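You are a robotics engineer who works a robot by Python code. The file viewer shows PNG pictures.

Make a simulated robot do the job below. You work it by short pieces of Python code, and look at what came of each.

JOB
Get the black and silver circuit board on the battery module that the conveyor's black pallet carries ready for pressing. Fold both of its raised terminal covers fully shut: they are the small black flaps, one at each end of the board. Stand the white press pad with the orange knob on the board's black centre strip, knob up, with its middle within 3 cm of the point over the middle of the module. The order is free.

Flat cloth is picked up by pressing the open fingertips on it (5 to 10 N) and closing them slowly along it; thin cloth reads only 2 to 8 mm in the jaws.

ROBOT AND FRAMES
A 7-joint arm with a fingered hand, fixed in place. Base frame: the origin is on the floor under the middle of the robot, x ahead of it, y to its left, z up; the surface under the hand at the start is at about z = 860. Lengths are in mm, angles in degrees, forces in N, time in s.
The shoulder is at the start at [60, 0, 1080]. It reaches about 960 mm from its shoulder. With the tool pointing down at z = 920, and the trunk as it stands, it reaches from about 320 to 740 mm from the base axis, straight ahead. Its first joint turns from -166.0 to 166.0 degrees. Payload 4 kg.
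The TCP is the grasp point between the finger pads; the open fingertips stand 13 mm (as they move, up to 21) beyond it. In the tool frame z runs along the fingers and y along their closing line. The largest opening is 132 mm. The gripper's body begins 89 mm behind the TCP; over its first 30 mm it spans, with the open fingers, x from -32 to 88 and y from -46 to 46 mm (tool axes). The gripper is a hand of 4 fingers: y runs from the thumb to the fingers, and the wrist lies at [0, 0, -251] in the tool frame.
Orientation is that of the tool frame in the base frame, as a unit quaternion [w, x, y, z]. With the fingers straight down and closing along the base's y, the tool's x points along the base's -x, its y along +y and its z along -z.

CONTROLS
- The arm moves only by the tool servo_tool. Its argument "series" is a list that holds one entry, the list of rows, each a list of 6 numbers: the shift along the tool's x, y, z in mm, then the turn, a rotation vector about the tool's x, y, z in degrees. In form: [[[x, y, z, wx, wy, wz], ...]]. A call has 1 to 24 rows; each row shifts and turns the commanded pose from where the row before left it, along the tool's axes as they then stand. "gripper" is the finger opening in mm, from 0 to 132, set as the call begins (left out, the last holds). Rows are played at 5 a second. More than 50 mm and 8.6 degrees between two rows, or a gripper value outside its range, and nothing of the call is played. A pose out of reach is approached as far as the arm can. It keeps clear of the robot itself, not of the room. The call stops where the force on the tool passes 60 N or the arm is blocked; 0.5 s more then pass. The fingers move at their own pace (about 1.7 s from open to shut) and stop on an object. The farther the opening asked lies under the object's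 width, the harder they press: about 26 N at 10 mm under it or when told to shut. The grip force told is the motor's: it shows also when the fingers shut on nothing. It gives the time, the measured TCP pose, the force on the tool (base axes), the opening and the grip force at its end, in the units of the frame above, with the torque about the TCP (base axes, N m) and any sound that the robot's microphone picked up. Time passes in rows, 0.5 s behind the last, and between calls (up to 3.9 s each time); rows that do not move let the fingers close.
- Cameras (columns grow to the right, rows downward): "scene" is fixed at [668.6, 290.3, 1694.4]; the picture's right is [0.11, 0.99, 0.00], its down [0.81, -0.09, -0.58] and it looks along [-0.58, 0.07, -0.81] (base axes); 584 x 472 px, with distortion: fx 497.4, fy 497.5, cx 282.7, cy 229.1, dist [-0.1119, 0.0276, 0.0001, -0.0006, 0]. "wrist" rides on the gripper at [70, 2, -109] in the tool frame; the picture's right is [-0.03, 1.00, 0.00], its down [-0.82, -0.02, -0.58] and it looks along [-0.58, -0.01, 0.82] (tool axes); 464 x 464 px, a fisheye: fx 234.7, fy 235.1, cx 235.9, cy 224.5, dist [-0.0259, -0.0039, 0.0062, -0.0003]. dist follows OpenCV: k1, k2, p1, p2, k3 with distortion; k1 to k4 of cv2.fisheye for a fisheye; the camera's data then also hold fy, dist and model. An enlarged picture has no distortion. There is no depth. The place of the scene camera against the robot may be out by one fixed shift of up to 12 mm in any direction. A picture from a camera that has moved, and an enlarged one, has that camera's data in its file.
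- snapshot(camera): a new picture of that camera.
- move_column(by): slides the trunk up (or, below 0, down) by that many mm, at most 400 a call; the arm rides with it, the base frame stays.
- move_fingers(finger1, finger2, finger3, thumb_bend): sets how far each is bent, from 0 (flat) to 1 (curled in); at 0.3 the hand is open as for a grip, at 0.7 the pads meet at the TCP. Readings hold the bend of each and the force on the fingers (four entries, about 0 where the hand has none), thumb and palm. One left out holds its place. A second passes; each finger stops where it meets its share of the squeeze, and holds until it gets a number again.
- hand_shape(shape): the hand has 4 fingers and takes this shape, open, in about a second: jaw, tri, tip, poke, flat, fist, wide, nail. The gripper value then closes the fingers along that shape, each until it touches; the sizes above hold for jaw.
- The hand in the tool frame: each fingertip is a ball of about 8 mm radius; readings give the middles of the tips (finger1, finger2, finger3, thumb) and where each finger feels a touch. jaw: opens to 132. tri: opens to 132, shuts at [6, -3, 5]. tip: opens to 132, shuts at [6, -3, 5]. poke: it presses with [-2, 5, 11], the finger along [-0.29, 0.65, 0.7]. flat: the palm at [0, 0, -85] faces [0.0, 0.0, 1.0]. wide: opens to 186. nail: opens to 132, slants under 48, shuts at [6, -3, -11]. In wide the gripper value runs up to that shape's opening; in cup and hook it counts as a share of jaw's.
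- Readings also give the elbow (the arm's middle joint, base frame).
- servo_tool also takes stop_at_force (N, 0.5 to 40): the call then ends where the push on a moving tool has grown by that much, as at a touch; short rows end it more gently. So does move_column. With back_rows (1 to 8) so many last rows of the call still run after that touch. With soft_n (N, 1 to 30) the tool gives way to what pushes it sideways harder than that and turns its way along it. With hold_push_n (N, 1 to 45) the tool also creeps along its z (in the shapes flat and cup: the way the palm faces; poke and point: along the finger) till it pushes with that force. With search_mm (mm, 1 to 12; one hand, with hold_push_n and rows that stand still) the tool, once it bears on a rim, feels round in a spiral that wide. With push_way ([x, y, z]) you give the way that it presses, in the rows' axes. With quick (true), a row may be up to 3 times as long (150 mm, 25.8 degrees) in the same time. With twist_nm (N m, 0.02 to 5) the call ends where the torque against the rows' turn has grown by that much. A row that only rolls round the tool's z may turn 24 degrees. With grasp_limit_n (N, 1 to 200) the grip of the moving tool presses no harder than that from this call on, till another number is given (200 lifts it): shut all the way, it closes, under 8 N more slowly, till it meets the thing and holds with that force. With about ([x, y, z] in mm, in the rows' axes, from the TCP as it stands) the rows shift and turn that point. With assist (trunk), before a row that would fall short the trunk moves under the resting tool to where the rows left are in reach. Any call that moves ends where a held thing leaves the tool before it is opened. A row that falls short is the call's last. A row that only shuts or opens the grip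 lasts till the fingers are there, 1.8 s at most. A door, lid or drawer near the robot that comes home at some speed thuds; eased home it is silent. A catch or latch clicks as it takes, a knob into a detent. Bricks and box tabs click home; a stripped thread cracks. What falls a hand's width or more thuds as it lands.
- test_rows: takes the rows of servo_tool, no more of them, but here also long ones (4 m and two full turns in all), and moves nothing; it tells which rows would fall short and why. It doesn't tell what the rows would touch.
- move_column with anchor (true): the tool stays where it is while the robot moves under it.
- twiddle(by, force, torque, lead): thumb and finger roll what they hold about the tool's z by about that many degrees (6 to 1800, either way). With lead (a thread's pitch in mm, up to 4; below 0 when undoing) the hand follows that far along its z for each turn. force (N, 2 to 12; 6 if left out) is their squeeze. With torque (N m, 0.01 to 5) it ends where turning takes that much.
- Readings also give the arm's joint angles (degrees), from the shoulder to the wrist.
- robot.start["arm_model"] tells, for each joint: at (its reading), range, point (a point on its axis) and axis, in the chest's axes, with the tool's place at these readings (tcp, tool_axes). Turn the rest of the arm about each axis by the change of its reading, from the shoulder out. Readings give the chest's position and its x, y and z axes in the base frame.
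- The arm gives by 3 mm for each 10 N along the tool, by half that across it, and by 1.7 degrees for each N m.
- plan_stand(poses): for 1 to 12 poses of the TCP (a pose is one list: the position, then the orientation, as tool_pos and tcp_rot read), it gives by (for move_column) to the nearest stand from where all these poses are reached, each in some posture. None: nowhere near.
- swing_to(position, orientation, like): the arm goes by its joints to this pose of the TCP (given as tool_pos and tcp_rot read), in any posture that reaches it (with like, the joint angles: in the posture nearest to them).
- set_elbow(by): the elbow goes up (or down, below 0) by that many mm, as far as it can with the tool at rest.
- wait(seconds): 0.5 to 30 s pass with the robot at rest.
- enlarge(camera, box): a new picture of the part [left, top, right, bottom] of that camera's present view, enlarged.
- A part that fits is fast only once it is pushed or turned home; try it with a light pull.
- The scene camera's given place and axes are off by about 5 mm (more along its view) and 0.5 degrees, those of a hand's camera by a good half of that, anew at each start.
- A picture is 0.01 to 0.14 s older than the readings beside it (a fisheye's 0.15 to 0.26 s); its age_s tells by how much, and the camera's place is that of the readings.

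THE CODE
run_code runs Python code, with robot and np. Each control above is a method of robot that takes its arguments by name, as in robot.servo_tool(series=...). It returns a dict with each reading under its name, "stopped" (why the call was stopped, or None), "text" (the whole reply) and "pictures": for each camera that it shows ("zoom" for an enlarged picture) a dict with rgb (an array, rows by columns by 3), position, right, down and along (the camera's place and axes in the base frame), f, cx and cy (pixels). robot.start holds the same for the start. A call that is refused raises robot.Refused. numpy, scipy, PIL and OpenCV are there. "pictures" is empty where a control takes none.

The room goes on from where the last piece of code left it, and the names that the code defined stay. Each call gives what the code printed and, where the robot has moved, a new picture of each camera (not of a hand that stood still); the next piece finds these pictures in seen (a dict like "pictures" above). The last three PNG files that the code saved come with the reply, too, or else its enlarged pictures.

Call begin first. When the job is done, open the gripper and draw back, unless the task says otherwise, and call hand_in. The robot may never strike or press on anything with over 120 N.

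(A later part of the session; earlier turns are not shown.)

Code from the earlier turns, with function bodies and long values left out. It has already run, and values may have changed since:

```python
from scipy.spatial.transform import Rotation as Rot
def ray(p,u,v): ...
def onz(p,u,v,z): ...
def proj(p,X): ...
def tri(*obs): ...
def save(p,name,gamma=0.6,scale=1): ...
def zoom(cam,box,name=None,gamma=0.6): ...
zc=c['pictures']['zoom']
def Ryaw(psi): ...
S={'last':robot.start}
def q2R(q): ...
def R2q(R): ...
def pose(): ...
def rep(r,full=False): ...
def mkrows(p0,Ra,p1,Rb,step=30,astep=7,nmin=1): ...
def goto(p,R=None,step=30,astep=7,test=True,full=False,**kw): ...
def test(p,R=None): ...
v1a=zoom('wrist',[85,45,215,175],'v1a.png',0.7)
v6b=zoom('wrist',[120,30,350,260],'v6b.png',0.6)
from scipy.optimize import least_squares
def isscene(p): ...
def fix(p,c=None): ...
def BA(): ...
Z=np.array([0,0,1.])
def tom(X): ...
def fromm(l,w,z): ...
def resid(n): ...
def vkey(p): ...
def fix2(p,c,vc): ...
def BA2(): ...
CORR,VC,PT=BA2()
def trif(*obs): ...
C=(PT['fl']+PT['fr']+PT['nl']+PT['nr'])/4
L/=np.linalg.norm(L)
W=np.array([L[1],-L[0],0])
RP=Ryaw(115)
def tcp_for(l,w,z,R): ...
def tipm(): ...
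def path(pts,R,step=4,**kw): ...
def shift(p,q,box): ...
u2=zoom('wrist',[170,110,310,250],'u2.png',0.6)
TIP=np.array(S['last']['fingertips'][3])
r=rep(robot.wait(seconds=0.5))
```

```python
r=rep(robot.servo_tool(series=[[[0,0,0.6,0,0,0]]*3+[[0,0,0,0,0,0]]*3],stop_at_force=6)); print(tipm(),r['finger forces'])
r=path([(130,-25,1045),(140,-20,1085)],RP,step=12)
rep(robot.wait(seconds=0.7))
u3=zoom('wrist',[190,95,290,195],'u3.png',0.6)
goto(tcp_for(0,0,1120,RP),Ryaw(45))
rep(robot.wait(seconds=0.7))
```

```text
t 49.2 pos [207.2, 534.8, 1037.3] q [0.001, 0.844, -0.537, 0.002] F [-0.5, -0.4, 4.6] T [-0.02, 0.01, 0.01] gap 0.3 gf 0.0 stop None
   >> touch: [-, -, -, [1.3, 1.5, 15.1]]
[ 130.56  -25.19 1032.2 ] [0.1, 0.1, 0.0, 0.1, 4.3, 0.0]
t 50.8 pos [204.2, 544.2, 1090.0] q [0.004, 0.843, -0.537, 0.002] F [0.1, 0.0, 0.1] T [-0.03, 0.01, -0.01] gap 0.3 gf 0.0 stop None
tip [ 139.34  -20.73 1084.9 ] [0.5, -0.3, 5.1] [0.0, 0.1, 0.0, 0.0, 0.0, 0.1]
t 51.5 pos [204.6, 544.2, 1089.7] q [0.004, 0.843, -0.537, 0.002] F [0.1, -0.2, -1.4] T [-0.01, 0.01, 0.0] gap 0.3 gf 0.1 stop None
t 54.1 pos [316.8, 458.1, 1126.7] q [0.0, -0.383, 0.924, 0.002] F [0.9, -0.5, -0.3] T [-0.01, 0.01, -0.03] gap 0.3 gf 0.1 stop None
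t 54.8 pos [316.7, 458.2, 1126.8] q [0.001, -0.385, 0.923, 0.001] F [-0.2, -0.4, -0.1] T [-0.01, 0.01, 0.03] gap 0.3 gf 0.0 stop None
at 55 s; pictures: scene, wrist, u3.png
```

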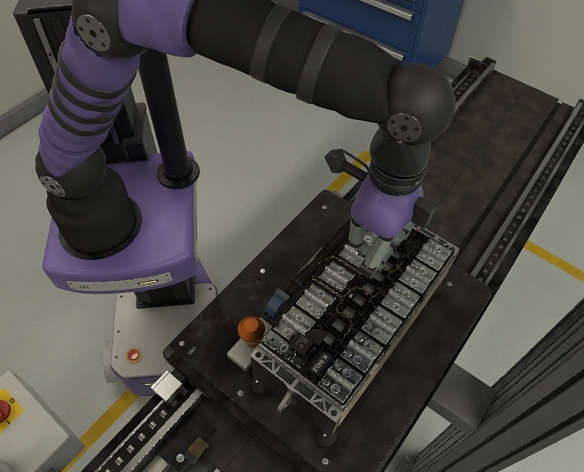

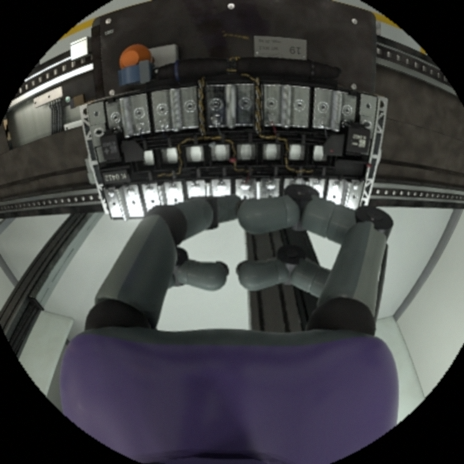

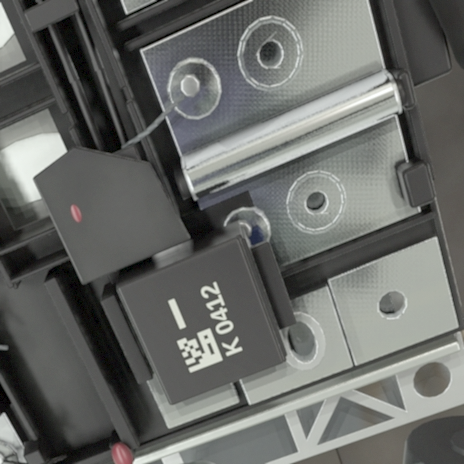

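```python
rep(robot.hand_shape(shape='jaw'))
test(fromm(-128,-130,1090),Ryaw(45))
r=goto(fromm(-128,-130,1090),Ryaw(45))
rep(robot.wait(seconds=0.7)); print(r['joint angles'],r['elbow'])
p1=zoom('wrist',[165,70,305,210],'p1.png',0.7)
zA2=zoom('scene',[372,205,432,265],'zA2.png')
zP=zoom('scene',[215,275,315,375],'zP.png',0.7)
```

```text
t 55.7 pos [316.7, 458.1, 1126.8] q [0.001, -0.385, 0.923, 0.001] F [0.4, 0.2, -0.1] T [0.01, -0.01, 0.03] gap 126.3 gf 0.0 stop None
every row is in reach
fingertips at the last pose, as now bent (base frame): [[252.0, 316.0, 1083.0], [277.0, 341.0, 1083.0], [379.0, 239.0, 1083.0], [354.0, 214.0, 1083.0]]
t 57.6 pos [314.9, 276.5, 1088.4] q [0.003, -0.381, 0.925, 0.002] F [0.8, 0.1, -0.2] T [0.01, 0.01, -0.01] gap 131.8 gf 0.0 stop None
t 58.3 pos [315.2, 276.7, 1088.5] q [0.002, -0.38, 0.925, 0.002] F [-0.3, 0.2, -0.5] T [-0.01, 0.01, 0.02] gap 131.8 gf 0.1 stop None
[-51.8, 3.5, -4.9, 111.7, 0.5, 64.4, -88.0] [98.6, 44.1, 1448.0]
at 58 s; pictures: scene, wrist, p1.png, zA2.png, zP.png
```

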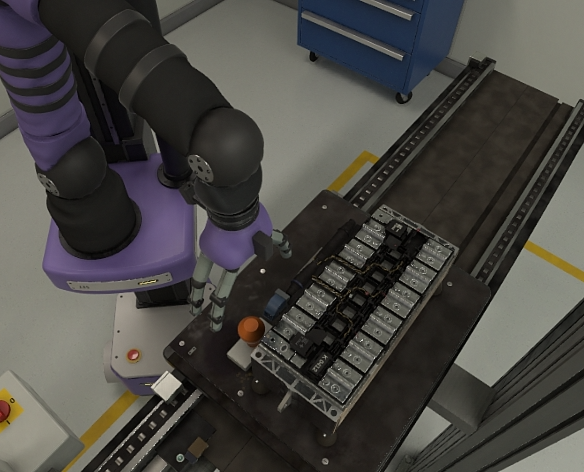

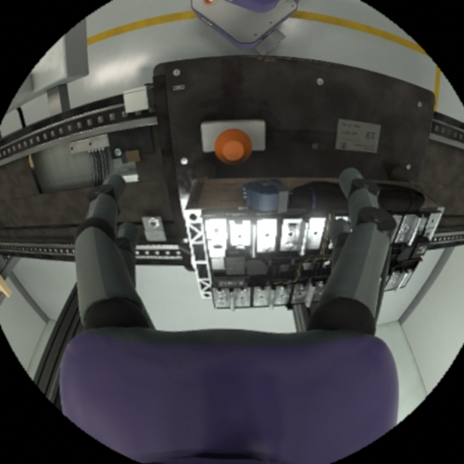

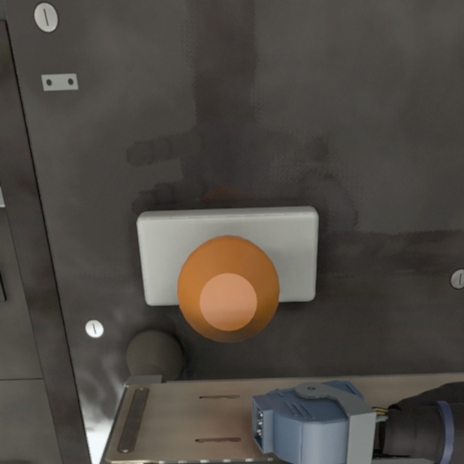

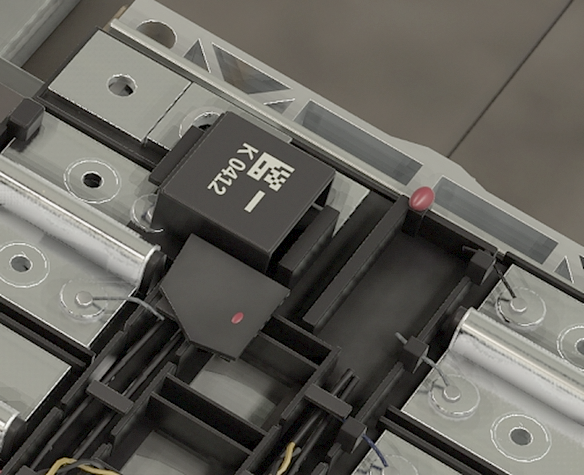

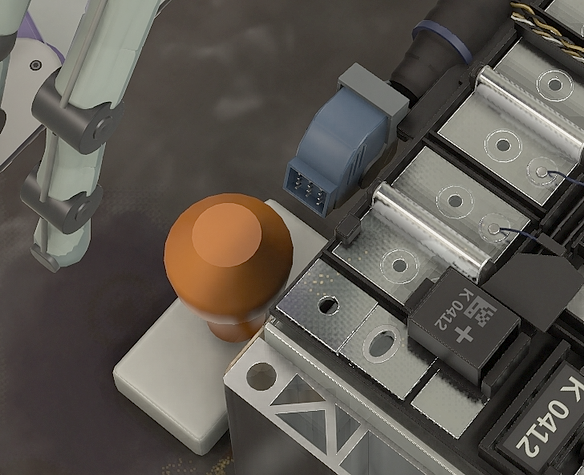

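```python
def T(n,*o):
    X,e=trif(*o); print(n,tom(X),e); return X
T('pad -L-W',(zP,114,371),(p1,138,215),(v6b,169,123))
T('pad -L+W',(zP,201,441),(p1,146,304),(v6b,175,184))
T('pad +L-W',(zP,272,199),(p1,318,209),(v6b,272,120))
KT=T('knob',(zP,226,232),(p1,228,301),(v6b,219,143),(v1a,255,198))
T('screw',(zc,126,381),(p1,94,328),(v6b,148,207))
T('conn face',(zP,308,189),(p1,259,422))
T('conn top -W',(zP,356,63),(v6b,306,167),(v1a,291,232))
for z in (915,920,925): print(z,tom(onz(fix(p1),178,290,z)),tom(onz(fix(p1),280,290,z)))
for z in (870,): print(z,tom(onz(fix(p1),316,300,z)))
for n,(o1,o2) in dict(frontP=((226,109),(288,362)),frontM=((158,194),(240,238)),hingeM=((270,254),(121,285)),hingeP=((336,170),(169,405))).items():
    T(n,(zA2,*o1),(u3,*o2))
```

```text
pad -L-W [-172.42 -144.58  872.05] [0.2, 0.6, 0.4]
pad -L+W [-172.81 -101.79  874.89] [0.2, 0.7, 0.5]
pad +L-W [ -83.49 -144.61  870.26] [0.1, 0.9, 1.0]
knob [-128.21 -123.45  943.16] [0.6, 1.2, 0.4, 0.7]
screw [-206.3   -84.07  857.49] [0.8, 0.7, 1.4]
conn face [-117.98  -94.75  997.26] [0.9, 0.9]
conn top -W [ -81.97 -104.11 1023.62] [1.9, 1.8, 1.6]
915 [-152.37 -120.38  915.  ] [-105.78 -118.97  915.  ]
920 [-151.91 -121.82  920.  ] [-106.14 -120.43  920.  ]
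925 [-151.45 -123.26  925.  ] [-106.5 -121.9  925. ]
870 [-83.18 -99.92 870.  ]
frontP [ 145.23  -37.95 1015.52] [0.3, 0.3]
frontM [ 117.68  -37.36 1014.82] [0.1, 0.1]
hingeM [ 117.95  -11.29 1015.53] [0.9, 0.9]
hingeP [ 144.53  -10.99 1017.15] [0.4, 0.4]
at 58 s; pictures: none, as the robot has not moved
```

```python
yawL=np.degrees(np.arctan2(L[1],L[0]))-90
def Rtilt(al): return Rot.from_rotvec(-L*np.radians(al)).as_matrix()@Ryaw(yawL)
RG=Rtilt(28); print(RG)
KC=fromm(-128.1,-123.4,923)
pre=KC-RG[:,2]*110
print(pre,tom(pre))
test(pre,RG)
p0,Ra=pose()
rows=mkrows(p0,Ra,pre,RG,45,8)+mkrows(pre,RG,KC+RG[:,2]*5,RG,20)
print(robot.test_rows(series=[rows])['text'])
```

```text
[[-0.63 -0.7   0.33]
 [-0.62  0.71  0.33]
 [-0.47  0.   -0.88]]
[ 283.37  245.26 1020.12] [-128.1  -175.04 1020.12]
every row is in reach
fingertips at the last pose, as now bent (base frame): [[222.0, 288.0, 1008.0], [244.0, 311.0, 1025.0], [348.0, 206.0, 1025.0], [326.0, 183.0, 1007.0]]
would fall short: row 6 (row 6: joint 4 at its end (1 is at the shoulder); short by 10.0 mm and 0.0 degrees; another posture of the arm reaches the last pose; with assist the robot looks for a place from which the rows are in reach)
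fingertips at the last pose, as now bent (base frame): [[260.0, 326.0, 906.0], [282.0, 349.0, 923.0], [387.0, 244.0, 923.0], [364.0, 221.0, 905.0]]
at 58 s; pictures: scene, wrist
```

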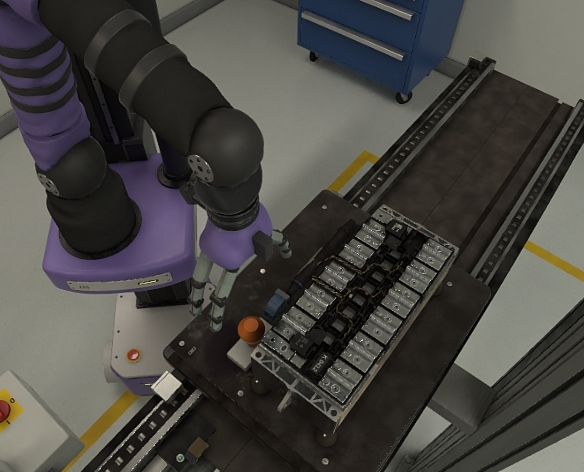

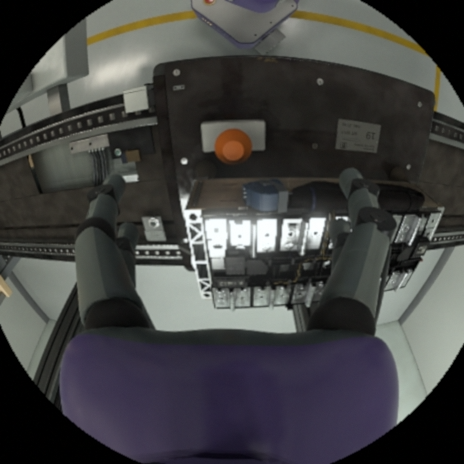

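```python
def PP(p,R): return [float(x) for x in p]+R2q(R)
for al in (22,25,28):
    Rg=Rtilt(al)
    poses=[PP(KC-Rg[:,2]*110,Rg),PP(KC-Rg[:,2]*50,Rg),PP(KC+Rg[:,2]*5,Rg),PP(fromm(-128,-170,1120),Rg),PP(fromm(0,0,1120),Rg),PP(fromm(0,0,1070),Rg)]
    print(al,robot.plan_stand(poses=poses)['text'])
    pre_=KC-Rg[:,2]*110
    rows=mkrows(p0,Ra,pre_,Rg,45,8)+mkrows(pre_,Rg,KC+Rg[:,2]*5,Rg,20)
    print(robot.test_rows(series=[rows])['text'])
s=fix(robot.start['pictures']['scene'])
for z in (830,870,915):
    print(z,[tom(onz(s,u,v,z)) for u,v in [(196,275),(196,190),(45,265)]])
print('pallet edge',[tom(onz(s,u,v,858)) for u,v in [(165,350),(328,190)]])
```

```text
22 by: 0.0
every row is in reach
fingertips at the last pose, as now bent (base frame): [[258.0, 325.0, 907.0], [282.0, 348.0, 921.0], [386.0, 243.0, 921.0], [362.0, 219.0, 906.0]]
25 by: 0.0
every row is in reach
fingertips at the last pose, as now bent (base frame): [[259.0, 325.0, 907.0], [282.0, 348.0, 922.0], [387.0, 244.0, 922.0], [363.0, 220.0, 906.0]]
28 by: -100.0
would fall short: row 6 (row 6: joint 4 at its end (1 is at the shoulder); short by 10.0 mm and 0.0 degrees; another posture of the arm reaches the last pose; with assist the robot looks for a place from which the rows are in reach)
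fingertips at the last pose, as now bent (base frame): [[260.0, 326.0, 906.0], [282.0, 349.0, 923.0], [387.0, 244.0, 923.0], [364.0, 221.0, 905.0]]
830 [array([ -80.43, -318.09,  830.  ]), array([  77.14, -474.37,  830.  ]), array([-262.39, -578.3 ,  830.  ])]
870 [array([ -93.62, -296.91,  870.  ]), array([  56.55, -445.84,  870.  ]), array([-267.03, -544.89,  870.  ])]
915 [array([-108.46, -273.08,  915.  ]), array([  33.38, -413.75,  915.  ]), array([-272.26, -507.31,  915.  ])]
pallet edge [array([-233.77, -238.34,  858.  ]), array([ 242.15, -230.93,  858.  ])]
at 58 s; pictures: scene, wrist
```

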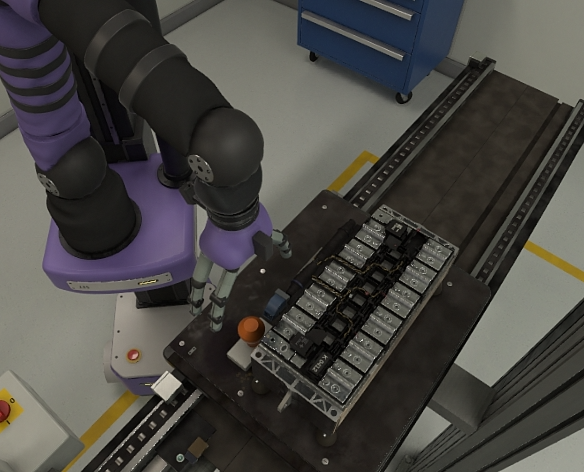

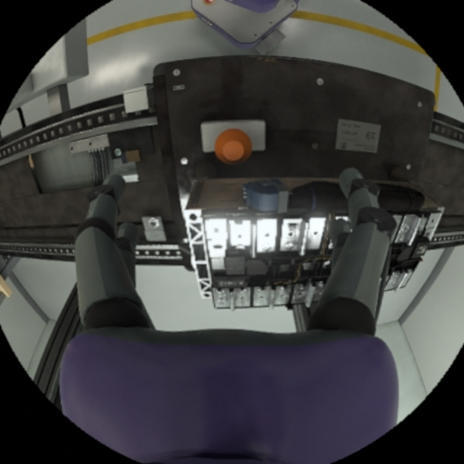

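```python
RG=Rtilt(25)
r=goto(KC-RG[:,2]*110,RG,step=15,astep=4,gripper=95)
r=rep(robot.wait(seconds=0.7)); print(r['joint angles'],r['fingertips'])
p2=zoom('wrist',[165,100,305,240],'p2.png',0.7)
zS=zoom('scene',[170,220,330,380],'zS.png',0.7)
```

```text
t 60.2 pos [286.1, 248.6, 1022.2] q [0.199, -0.372, 0.903, 0.08] F [0.4, -0.2, -0.4] T [0.04, -0.01, 0.01] gap 94.2 gf 0.1 stop None
t 60.9 pos [286.2, 248.9, 1022.1] q [0.198, -0.372, 0.903, 0.081] F [-0.1, 1.1, 0.4] T [-0.02, 0.04, 0.01] gap 94.2 gf 0.1 stop None
[-50.9, -11.3, -1.6, 144.4, -6.0, 22.3, -80.4] [[18.5, 55.6, 6.3], [-18.5, 54.9, 4.8], [-17.7, -56.4, 5.4], [19.5, -55.8, 4.8]]
at 61 s; pictures: scene, wrist, p2.png, zS.png
```

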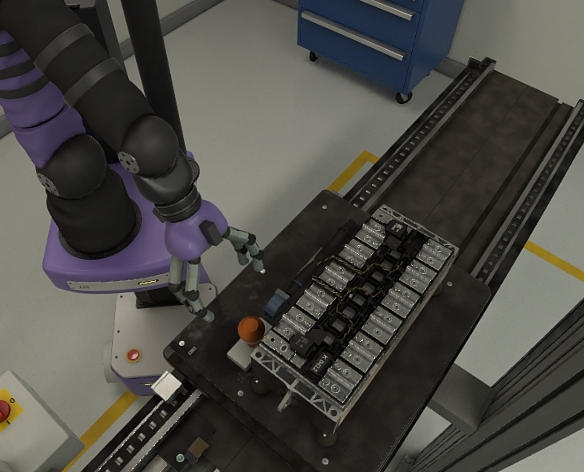

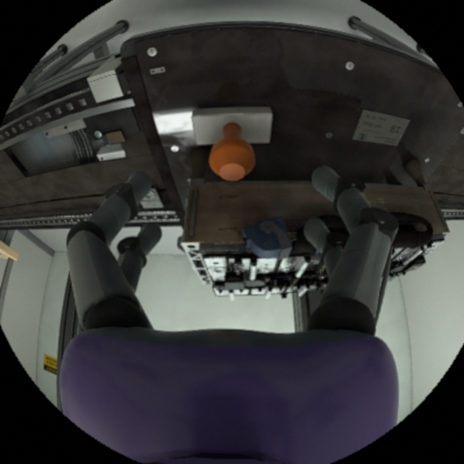

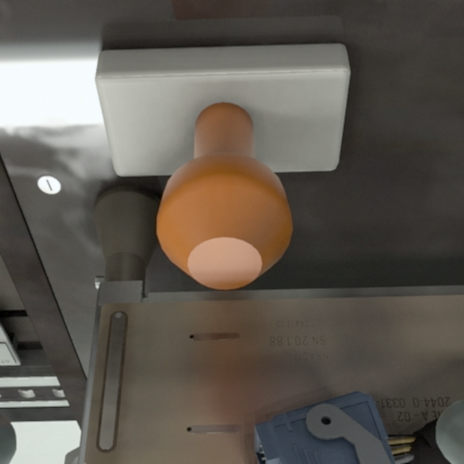

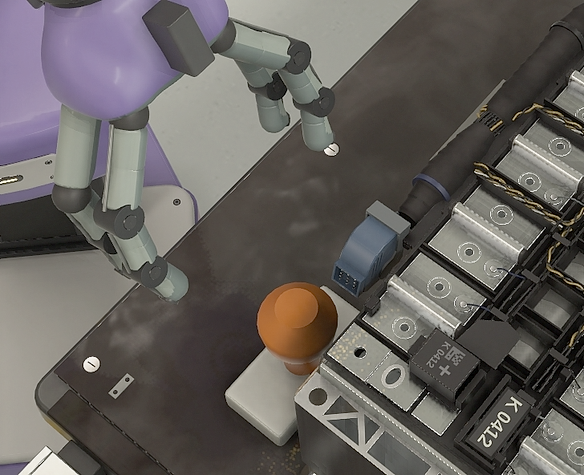

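```python
def onw(p,u,v,w):
    o,d=ray(fix(p),u,v); t=(w-(o-C)@W)/(d@W); return tom(o+t*d)
print('top',onw(p2,225,263,-123.4),'wide',onw(p2,157,226,-123.4),onw(p2,293,226,-123.4))
print('neck',onw(p2,195,128,-123.4),onw(p2,254,128,-123.4),'ball low',onw(p2,168,183,-123.4),onw(p2,280,183,-123.4))
print('pad',onw(p2,97,79,-145.5),onw(p2,101,51,-145.5),onw(p2,350,71,-145.5))
T('knob',(p2,225,263),(zP,226,232),(p1,228,301))
T('conn pivot',(p2,326,421),(p1,311,389))
```

```text
top [-128.91 -123.4   942.06] wide [-151.29 -123.4   924.88] [-106.37 -123.4   926.62]
neck [-139.37 -123.4   875.32] [-117.67 -123.4   876.3 ] ball low [-148.34 -123.4   904.34] [-109.61 -123.4   905.95]
pad [-170.89 -145.5   878.09] [-170.89 -145.5   862.04] [ -85.43 -145.5   877.91]
knob [-128.76 -123.87  943.25] [0.6, 0.8, 0.8]
conn pivot [ -99.12 -104.4   989.95] [0.1, 0.1]
at 61 s; pictures: none, as the robot has not moved
```

```python
G=fromm(-128.6,-123.6,917)-RG[:,2]*5
r=goto(G-RG[:,2]*40,RG,step=10,stop_at_force=5)
if not r['stopped']:
    r=goto(G,RG,step=5,stop_at_force=5)
r=rep(robot.wait(seconds=0.7)); print(r['joint angles'],r['fingertips']); p,R=pose(); print(tom(p+R[:,2]*5))
p3=zoom('wrist',[130,110,340,320],'p3.png',0.7)
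zS=zoom('scene',[190,250,320,380],'zS.png',0.7)
```

```text
t 64.1 pos [307.6, 269.4, 958.4] q [0.201, -0.371, 0.903, 0.084] F [0.6, 0.0, -0.7] T [0.02, 0.03, -0.01] gap 94.2 gf 0.0 stop None
t 66.2 pos [319.5, 280.4, 922.1] q [0.201, -0.371, 0.903, 0.084] F [0.7, -0.3, 0.3] T [0.01, -0.01, 0.0] gap 94.2 gf 0.0 stop None
t 66.9 pos [319.4, 280.3, 921.9] q [0.201, -0.371, 0.903, 0.084] F [0.4, -0.4, -0.4] T [-0.03, -0.02, -0.03] gap 94.2 gf 0.1 stop None
[-54.6, 10.6, -7.1, 145.2, -13.9, -0.8, -72.9] [[18.5, 55.6, 6.3], [-18.5, 54.9, 4.8], [-17.7, -56.4, 5.4], [19.5, -55.8, 4.8]]
[-128.57 -122.66  917.37]
at 67 s; pictures: scene, wrist, p3.png, zS.png
```

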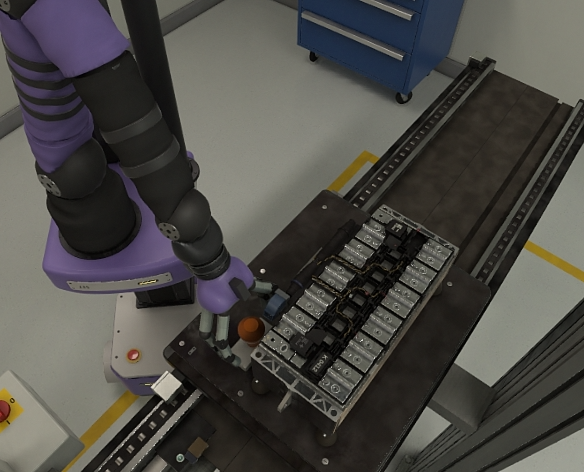

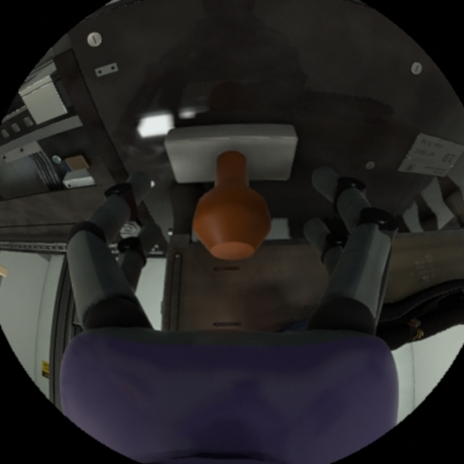

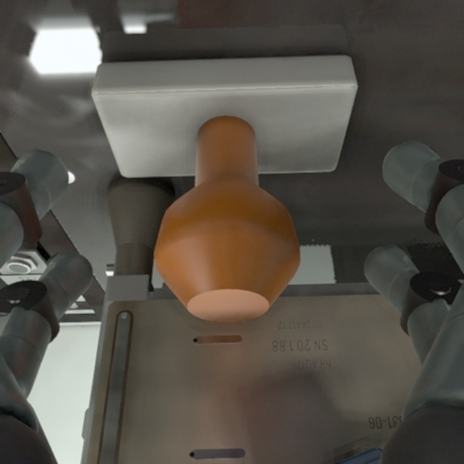

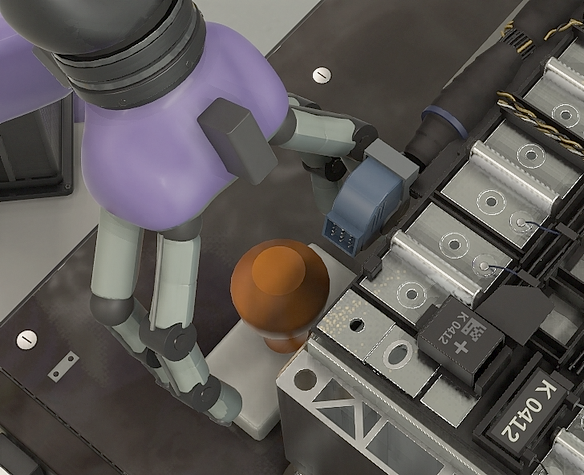

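```python
Z0=[0,0,0,0,0,0]
r=rep(robot.servo_tool(series=[[Z0]*3],gripper=55))
r=rep(robot.servo_tool(series=[[Z0]*8],gripper=0,grasp_limit_n=15),True)
p4=zoom('wrist',[130,110,340,320],'p4.png',0.7)
zS=zoom('scene',[190,250,320,380],'zS.png',0.7)
```

```text
t 68.7 pos [319.5, 280.3, 921.9] q [0.201, -0.371, 0.903, 0.084] F [0.6, -0.3, 0.0] T [0.0, 0.02, 0.0] gap 54.4 gf 0.0 stop None
t 71.7 pos [319.5, 280.4, 921.6] q [0.201, -0.371, 0.903, 0.084] F [-0.3, 0.9, -0.2] T [0.02, -0.02, 0.01] gap 18.0 gf 10.6 stop None
time_s: 71.7
tool_pos: [319.5, 280.4, 921.6]
tcp_rot: [0.201, -0.371, 0.903, 0.084]
ft_force: [-0.3, 0.9, -0.2]
mean force: [0.05, -0.04, -0.05]
wrist_torque: [0.02, -0.02, 0.01]
finger_gap: 18.0
grasp_force: 10.6
shape: jaw
bend: [0.7, 0.62, 0.61, 0.68]
finger forces: [6.7, 8.9, 9.9, 0.0, 5.3, 0.0]
fingertips: [[17.3, 9.5, 3.6], [-17.5, 21.9, 4.7], [-17.7, -23.5, 5.1], [19.2, -7.8, 3.2]]
touch: [[13.2, 6.9, 2.7], [-17.1, 17.9, 3.5], [-17.6, -17.1, 3.1], [14.4, -7.4, 0.2]]
joint angles: [-54.6, 10.6, -7.1, 145.2, -13.9, -0.9, -72.9]
elbow: [123.2, 82.5, 1435.8]
joints allow a turn about the tool's z of: [350.0, -170.0]
trunk travel left (down, up): [-524.0, 66.0]
chest position: [0.9, 0.4, 1078.9]
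chest axes: [[1.0, -0.0001, -0.0002], [0.0001, 1.0, -0.0001], [0.0002, 0.0001, 1.0]]
at 72 s; pictures: scene, wrist, p4.png, zS.png
```

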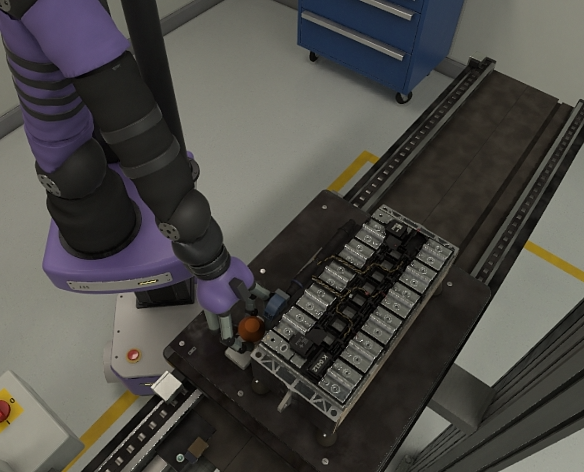

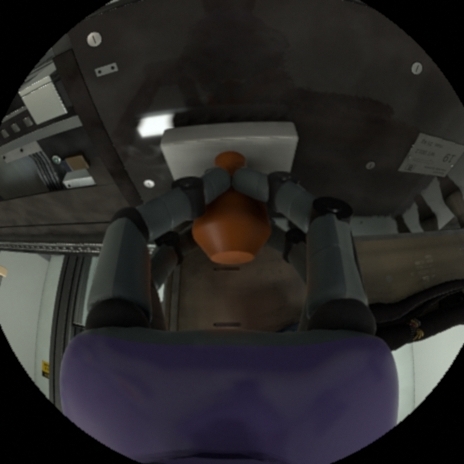

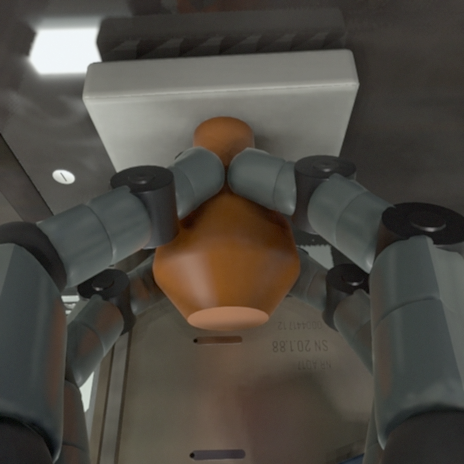

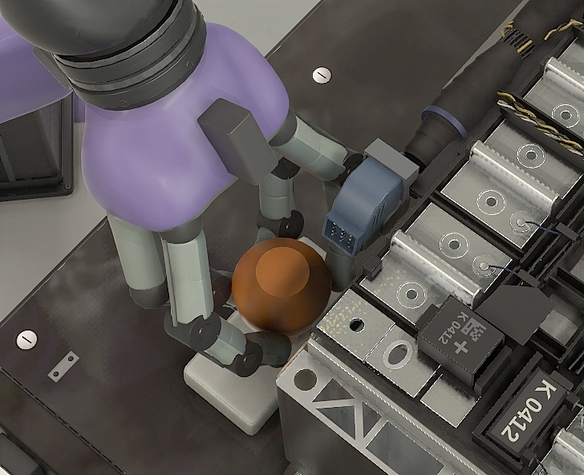

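```python
p,R=pose()
r=goto(p+np.array([0,0,25])-W*12,RG,step=5,stop_at_force=8)
r=rep(robot.wait(seconds=1.0),True)
p5=zoom('wrist',[130,110,340,320],'p5.png',0.7)
zS=zoom('scene',[190,250,320,380],'zS.png',0.7)
```

```text
t 73.4 pos [310.6, 270.8, 947.3] q [0.198, -0.372, 0.903, 0.08] F [1.2, 0.1, -1.3] T [0.04, 0.0, -0.03] gap 17.5 gf 15.2 stop None
   >> touch: [[14.3, 4.6, 1.5], [-15.5, 17.2, 2.4], [-16.8, -18.7, 2.7], [16.0, -2.9, -0.6]]
t 74.4 pos [310.6, 270.7, 947.4] q [0.198, -0.372, 0.903, 0.08] F [0.3, 0.7, -1.4] T [-0.03, 0.03, 0.0] gap 17.4 gf 14.9 stop None
time_s: 74.4
tool_pos: [310.6, 270.7, 947.4]
tcp_rot: [0.198, -0.372, 0.903, 0.08]
ft_force: [0.3, 0.7, -1.4]
mean force: [0.01, 0.06, -1.33]
wrist_torque: [-0.03, 0.03, 0.0]
finger_gap: 17.4
grasp_force: 14.9
shape: jaw
bend: [0.71, 0.63, 0.61, 0.69]
finger forces: [13.6, 11.1, 15.6, 0.1, 0.0, 0.0]
fingertips: [[17.8, 7.4, 2.5], [-17.8, 21.2, 4.1], [-17.7, -23.5, 5.1], [18.7, -5.0, 1.4]]
touch: [[14.9, 3.7, 2.2], [-15.7, 17.0, 2.3], [-16.9, -18.7, 2.8], -]
joint angles: [-52.7, 4.8, -4.6, 145.6, -12.8, 5.0, -74.2]
elbow: [106.3, 49.1, 1444.0]
trunk travel left (down, up): [-524.0, 66.0]
chest position: [0.9, 0.4, 1078.9]
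chest axes: [[1.0, -0.0001, -0.0002], [0.0001, 1.0, -0.0001], [0.0002, 0.0001, 1.0]]
at 74 s; pictures: scene, wrist, p5.png, zS.png
```

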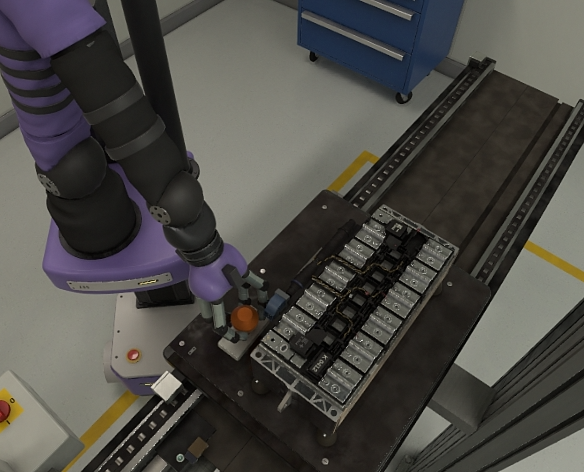

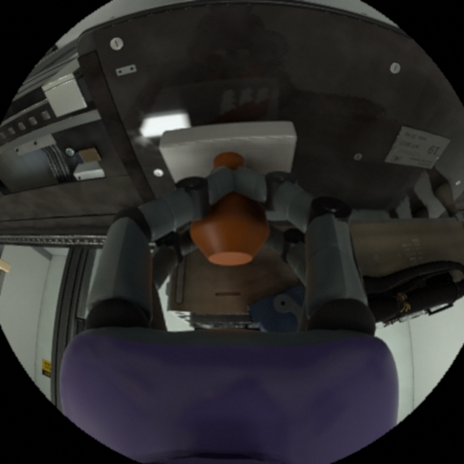

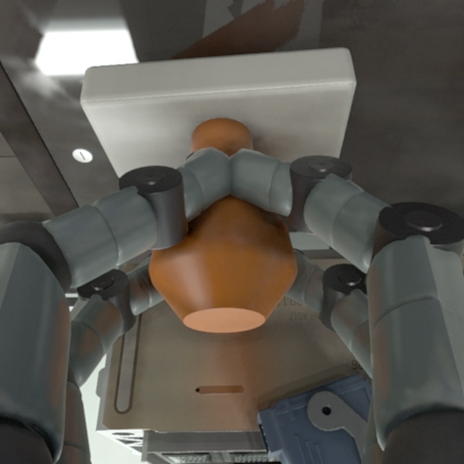

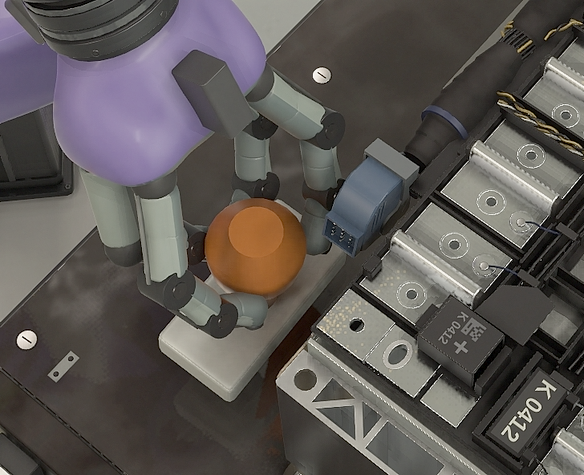

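```python
r=rep(robot.wait(seconds=3.0)); print(r['fingertips'],r['finger forces'])
p6=zoom('wrist',[130,110,340,320],'p6.png',0.7)
zS2=zoom('scene',[190,250,320,380],'zS2.png',0.7)
print('knob',shift(p5,p6,(170,280,280,345)),'pad',shift(p5,p6,(70,55,130,150)),shift(p5,p6,(310,40,370,130)))
print('scene',shift(zS,zS2,(215,195,300,290)),shift(zS,zS2,(150,320,260,410)))
```

```text
t 77.4 pos [310.6, 270.7, 947.4] q [0.198, -0.373, 0.903, 0.08] F [-0.1, 1.2, -1.4] T [0.0, 0.0, 0.0] gap 17.3 gf 15.1 stop None
   >> touch: [[15.3, 4.7, 1.9], [-16.2, 16.9, 1.9], [-16.7, -18.9, 2.2], -]
[[17.8, 7.4, 2.5], [-17.8, 21.2, 4.1], [-17.7, -23.5, 5.1], [18.7, -5.0, 1.4]] [14.0, 10.9, 15.3, 0.1, 0.0, 0.0]
knob (0.99, array([-0.8 ,  0.47], dtype=float32)) pad (0.993, array([-0.11,  1.37], dtype=float32)) (0.997, array([-0.61,  0.36], dtype=float32))
scene (0.995, array([-0.66, -0.19], dtype=float32)) (0.996, array([0.49, 0.44], dtype=float32))
at 77 s; pictures: scene, wrist, p6.png, zS2.png
```

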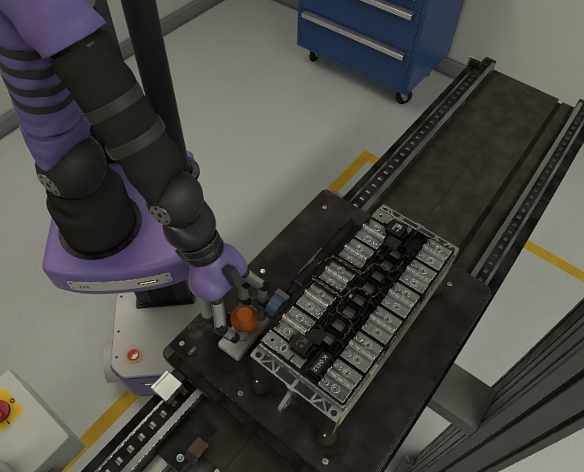

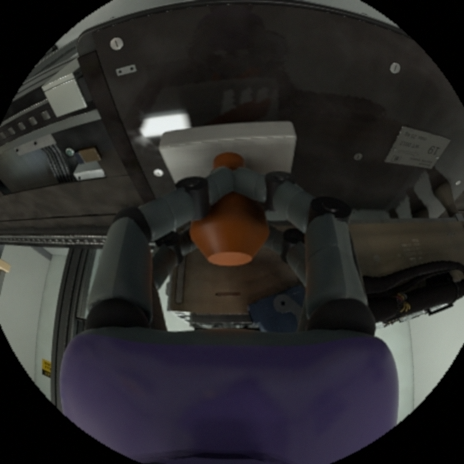

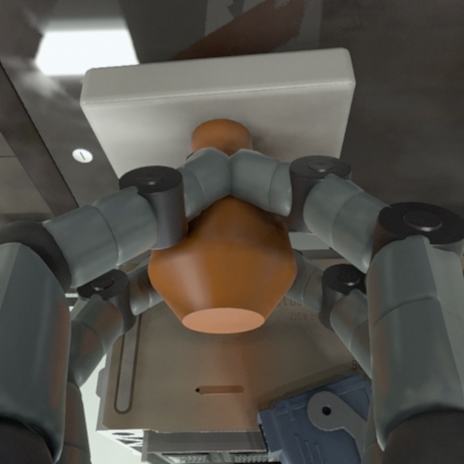

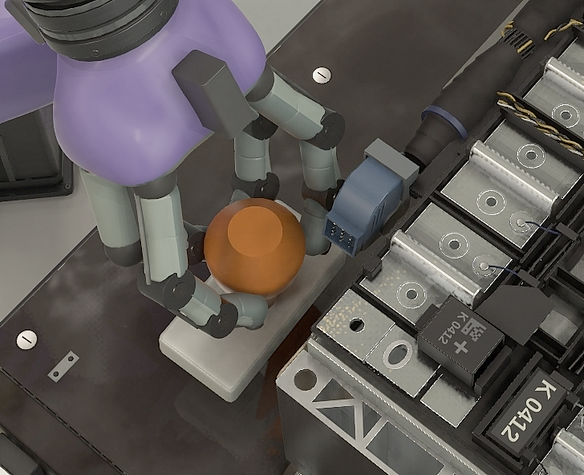

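```python
p,R=pose(); print(tom(p))
wp=[fromm(-128,-152,985),fromm(-128,-160,1030),fromm(-128,-160,1125)]
rows=[];pc=p
for q in wp: rows+=mkrows(pc,R,q,R,9); pc=q
print(len(rows)); t=robot.test_rows(series=[rows]); print(t['text'])
if 'every row' in t['text']:
    r=rep(robot.servo_tool(series=[rows],stop_at_force=6))
    r=rep(robot.wait(seconds=0.7)); print(r['fingertips'],r['finger forces'])
    p7=zoom('wrist',[130,90,340,300],'p7.png',0.7)
```

```text
[-129.2  -137.79  947.4 ]
22
every row is in reach
fingertips at the last pose, as now bent (base frame): [[278.0, 250.0, 1115.0], [292.0, 284.0, 1128.0], [323.0, 253.0, 1127.0], [285.0, 241.0, 1115.0]]
t 85.1 pos [293.8, 255.8, 1124.3] q [0.198, -0.373, 0.903, 0.08] F [-0.1, -1.0, -0.8] T [-0.01, 0.0, 0.01] gap 17.1 gf 14.6 stop None
   >> touch: [[14.2, 2.6, 2.2], [-16.3, 15.9, 1.1], [-16.0, -18.0, 4.2], -]
t 85.8 pos [293.8, 256.1, 1124.1] q [0.198, -0.373, 0.903, 0.08] F [-1.2, 0.4, -0.8] T [-0.02, -0.03, 0.01] gap 17.1 gf 15.1 stop None
   >> touch: [[14.7, 3.7, 1.3], [-15.6, 15.4, 1.3], [-16.8, -18.6, 3.2], -]
[[17.8, 7.4, 2.5], [-17.5, 19.2, 3.8], [-17.7, -23.5, 5.1], [18.7, -5.0, 1.4]] [14.4, 10.9, 13.9, 0.0, 0.0, 0.0]
at 86 s; pictures: scene, wrist, p7.png
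```

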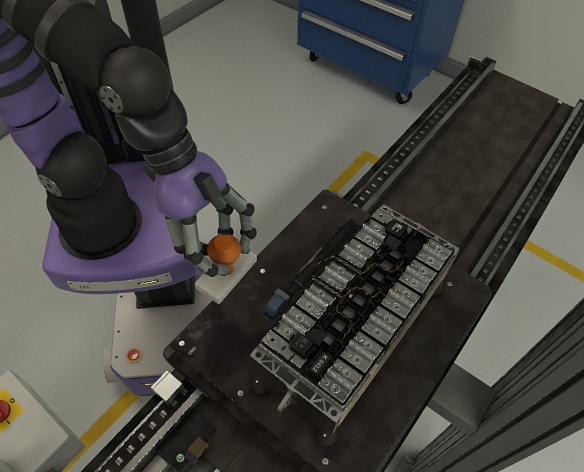

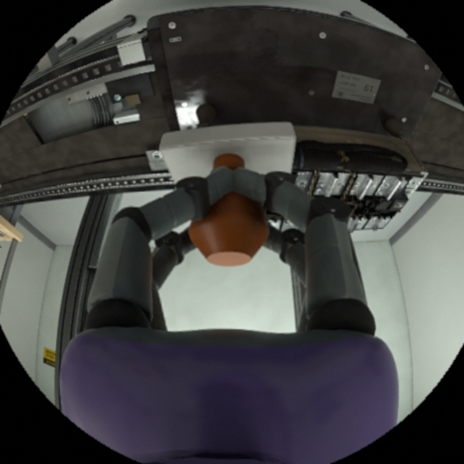

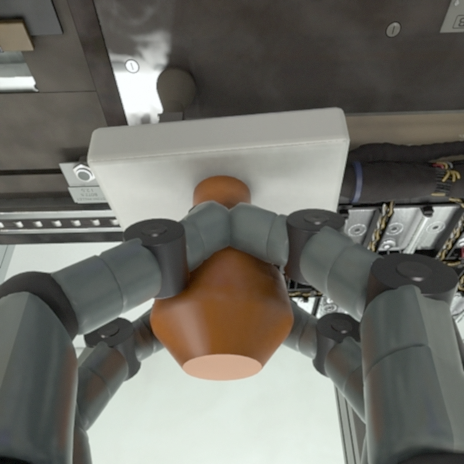

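```python
r=goto(fromm(0,-5,1118),RG,step=10)
r=rep(robot.wait(seconds=0.7)); print(r['fingertips'],r['finger forces'],r['joint angles'])
p8=zoom('wrist',[130,110,340,320],'p8.png',0.7)
p,R=pose(); uv=proj(fix(seen['scene']),p-np.array([0,0,25]))[0]; print(uv)
u_,v_=int(uv[0]),int(uv[1])
zS3=zoom('scene',[u_-55,v_-50,u_+55,v_+60],'zS3.png',0.7)
save(p3,'p3b.png',0.7)
```

```text
t 90.5 pos [314.4, 455.7, 1117.7] q [0.199, -0.372, 0.903, 0.083] F [-0.1, 0.5, -1.6] T [0.0, 0.04, 0.05] gap 17.0 gf 14.7 stop None
   >> touch: [[14.7, 3.0, 1.1], [-16.5, 15.2, 1.9], [-15.9, -18.2, 3.3], -]
t 91.2 pos [314.6, 456.0, 1118.0] q [0.199, -0.371, 0.903, 0.084] F [0.7, 0.1, -1.3] T [-0.01, -0.01, -0.02] gap 17.0 gf 14.8 stop None
   >> touch: [[14.8, 3.0, 1.2], [-16.0, 15.5, 0.8], [-16.8, -19.2, 3.1], -]
[[17.8, 7.4, 2.5], [-17.4, 18.8, 3.1], [-17.7, -23.5, 5.1], [18.7, -5.0, 1.4]] [14.8, 10.9, 13.6, 0.1, 0.0, 0.0] [-59.3, 10.1, 6.4, 102.1, -13.5, 44.9, -61.8]
[369.6  262.29]
at 91 s; pictures: scene, wrist, p8.png, zS3.png, p3b.png
```

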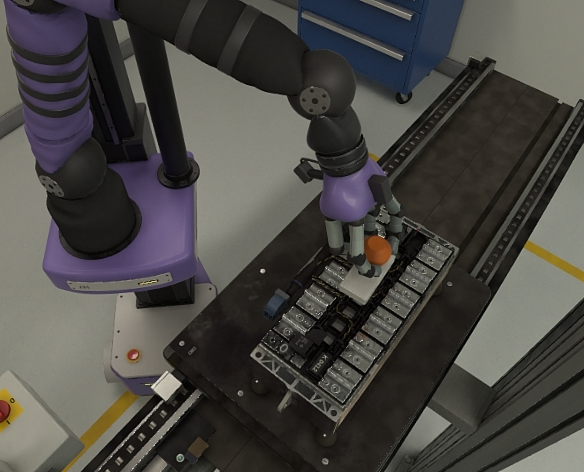

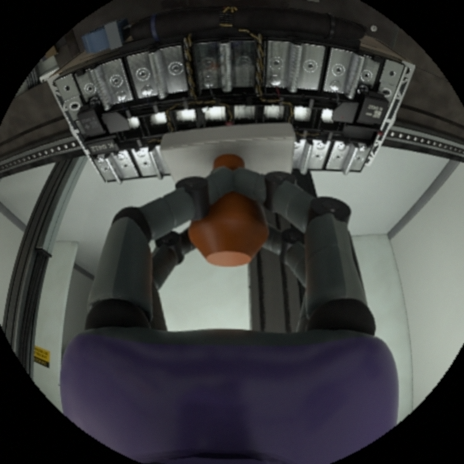

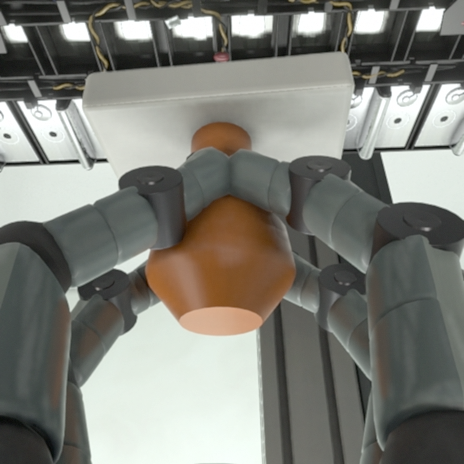

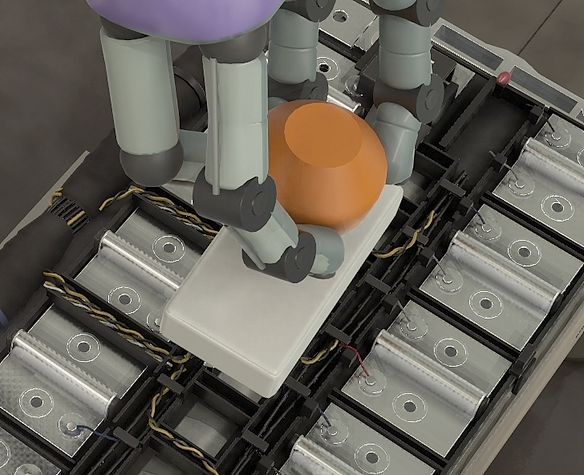

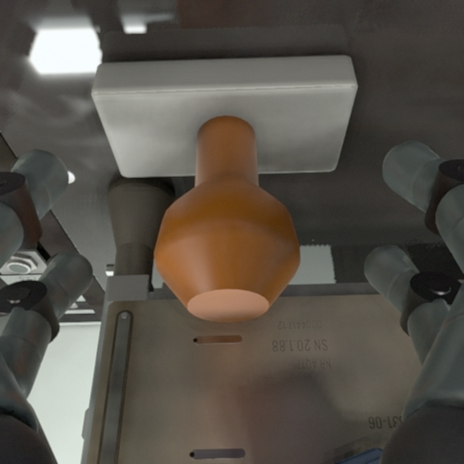

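```python
hl,hw,ht,hk=44,21.5,14.5,83
MP=dict(b_mm=[-hl,-hw,0],b_pm=[hl,-hw,0],b_mp=[-hl,hw,0],t_mm=[-hl,-hw,ht],t_pm=[hl,-hw,ht],t_mp=[-hl,hw,ht],t_pp=[hl,hw,ht],k=[0,0,hk])
MF=np.stack([L,W,Z],1)
def fitpad(obs,x0):
    def res(x):
        Rm=Rot.from_rotvec(np.radians(x[3:6])).as_matrix(); o0=fromm(*x[:3]); r=[]
        for p,n,u,v in obs:
            X=o0+Rm@(MF@np.array(MP[n],float))
            if isscene(p): X=X+x[6:9]
            o,d=ray(fix(p),u,v); r+=list(((X-o)-d*((X-o)@d))/0.6)
        return np.array(r+list(x[6:9]/1.5))
    s=least_squares(res,np.r_[x0,np.zeros(6)])
    rv=s.x[3:6]; print('pad bottom centre',s.x[:3],'rot about L,W,Z',rv@L,rv@W,rv[2],'scene off',s.x[6:],'rms',np.sqrt(np.mean(s.fun**2))*0.6)
    return s.x
x_rest=fitpad([(p3,'b_mm',99,63),(p3,'b_pm',350,55),(p3,'t_mm',92,93),(p3,'t_pm',357,85),(p3,'t_mp',121,177),(p3,'t_pp',335,171),(p3,'k',228,305),
   (zP,'t_mm',114,371),(zP,'t_mp',201,437),(zP,'t_pm',272,199),(zP,'k',226,232),(zP,'b_mp',202,455)],[-128,-123,860])
x_h=fitpad([(p8,'b_mm',87,74),(p8,'b_pm',347,53),(p8,'t_mm',83,107),(p8,'t_pm',353,87),(p8,'k',221,320),
   (zS3,'t_mm',162,314),(zS3,'t_mp',277,374),(zS3,'b_mp',270,397),(zS3,'b_mm',161,335),(zS3,'t_pp',402,187),(zS3,'k',323,135)],[0,0,1060])
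print(tom(pose()[0]))
```

```text
pad bottom centre [-129.58 -120.86  858.5 ] rot about L,W,Z -1.0153976949485584 -0.29037596101682844 -0.4976256746990046 scene off [-2.42 -0.51  0.43] rms 0.43651913433923445
pad bottom centre [  -2.37   -0.64 1058.7 ] rot about L,W,Z 1.3471103955605692 0.6094677769879755 4.381357403012593 scene off [-3.52 -0.94  0.99] rms 0.5994412681398169
[  -0.42   -4.5  1118.  ]
at 91 s; pictures: none, as the robot has not moved
```

```python
p,R=pose()
padB=fromm(-2.0,-1.5,1059)
dR=Rot.from_rotvec(np.radians(-2.0*L-0.8*W-4.5*Z)).as_matrix()
R2=dR@R; off=dR@(p-padB)
r=goto(fromm(0,-1,1028)+off,R2,step=4,astep=1,stop_at_force=4)
r=rep(robot.wait(seconds=0.7)); print(r['fingertips'],r['finger forces'],tom(pose()[0]-off))
p9=zoom('wrist',[130,90,340,300],'p9.png',0.7)
zS4=zoom('scene',[305,225,415,335],'zS4.png',0.7)
```

```text
t 93.2 pos [310.4, 456.8, 1089.5] q [0.222, -0.335, 0.912, 0.077] F [-0.5, -0.2, -1.9] T [-0.02, 0.03, 0.01] gap 17.0 gf 15.0 stop None
   >> touch: [[15.5, 2.8, 0.9], [-15.9, 15.6, 1.9], [-16.2, -19.3, 2.8], -]
t 93.9 pos [311.6, 457.3, 1086.8] q [0.222, -0.335, 0.912, 0.077] F [0.5, 0.4, -1.8] T [0.04, -0.01, 0.04] gap 17.0 gf 15.4 stop None
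   >> touch: [[14.8, 3.1, 0.5], [-16.3, 14.5, 0.8], [-16.9, -19.1, 2.9], -]
[[17.8, 7.4, 2.5], [-17.4, 18.8, 3.1], [-18.3, -21.9, 4.8], [18.7, -5.0, 1.4]] [15.0, 10.9, 13.4, 0.0, 0.0, 0.0] [  -0.1    -0.83 1027.97]
at 94 s; pictures: scene, wrist, p9.png, zS4.png
```

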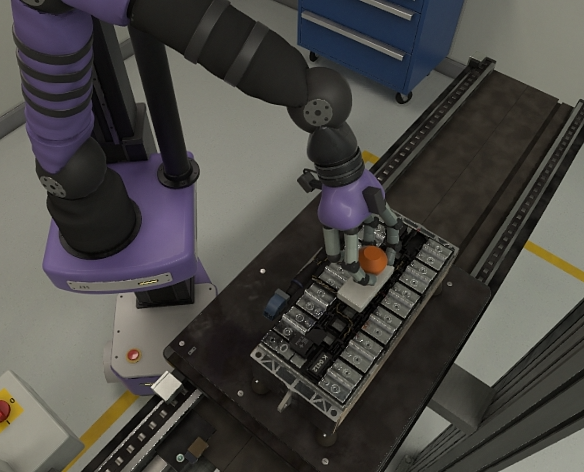

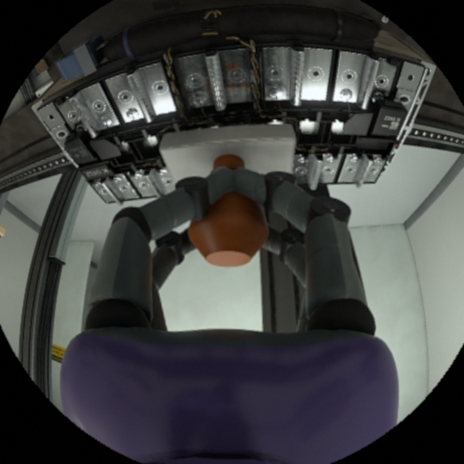

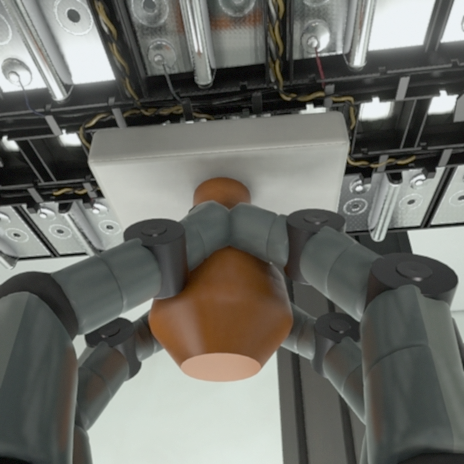

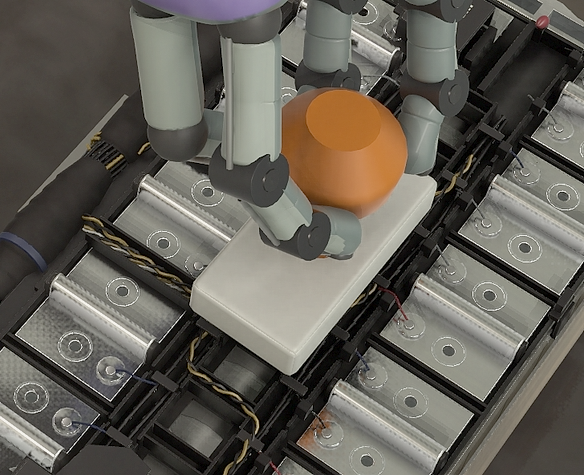

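```python
p,R=pose()
r=goto(p-np.array([0,0,22]),R,step=1.0,stop_at_force=2.5)
r=rep(robot.wait(seconds=1.0)); print(r['text']); print(tom(pose()[0]-off))
p10=zoom('wrist',[130,90,340,300],'p10.png',0.7)
zS5=zoom('scene',[305,225,415,335],'zS5.png',0.7)
```

```text
t 97.2 pos [310.7, 457.8, 1076.8] q [0.222, -0.335, 0.912, 0.077] F [0.6, -0.6, -0.5] T [0.01, 0.01, -0.01] gap 16.6 gf 15.0 stop stopped in row 14: the force on the tool changed by as much as was asked; the commanded pose now lies on the row's line, as far along as the tool got
   >> touch: [[15.4, 4.1, 0.9], [-15.7, 14.6, 1.0], [-15.5, -19.8, 1.5], -]
t 98.2 pos [310.6, 457.8, 1076.9] q [0.222, -0.335, 0.912, 0.077] F [0.4, 0.4, -2.0] T [-0.01, 0.03, -0.03] gap 16.6 gf 14.7 stop None
   >> touch: [[14.8, 4.8, 1.0], [-16.1, 14.5, 0.2], [-15.0, -19.1, 2.1], -]
time_s: 98.2
tool_pos: [310.6, 457.8, 1076.9]
tcp_rot: [0.222, -0.335, 0.912, 0.077]
ft_force: [0.4, 0.4, -2.0]
mean force: [0.02, -0.02, -1.41]
wrist_torque: [-0.01, 0.03, -0.03]
finger_gap: 16.6
grasp_force: 14.7
shape: jaw
bend: [0.71, 0.64, 0.62, 0.69]
finger forces: [15.3, 11.0, 13.0, 0.0, 0.0, 0.1]
fingertips: [[17.8, 7.4, 2.5], [-17.8, 17.7, 3.0], [-18.3, -21.9, 4.8], [18.7, -5.0, 1.4]]
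touch: [[14.8, 4.8, 1.0], [-16.1, 14.5, 0.2], [-15.0, -19.1, 2.1], -]
joint angles: [-63.1, 11.8, 4.7, 108.4, -22.1, 37.5, -47.9]
elbow: [107.5, 100.6, 1433.0]
trunk travel left (down, up): [-524.0, 66.0]
chest position: [0.9, 0.5, 1078.5]
chest axes: [[1.0, -0.0001, -0.0002], [0.0001, 1.0, -0.0002], [0.0002, 0.0002, 1.0]]
[   0.96   -1.18 1018.07]
at 98 s; pictures: scene, wrist, p10.png, zS5.png
```

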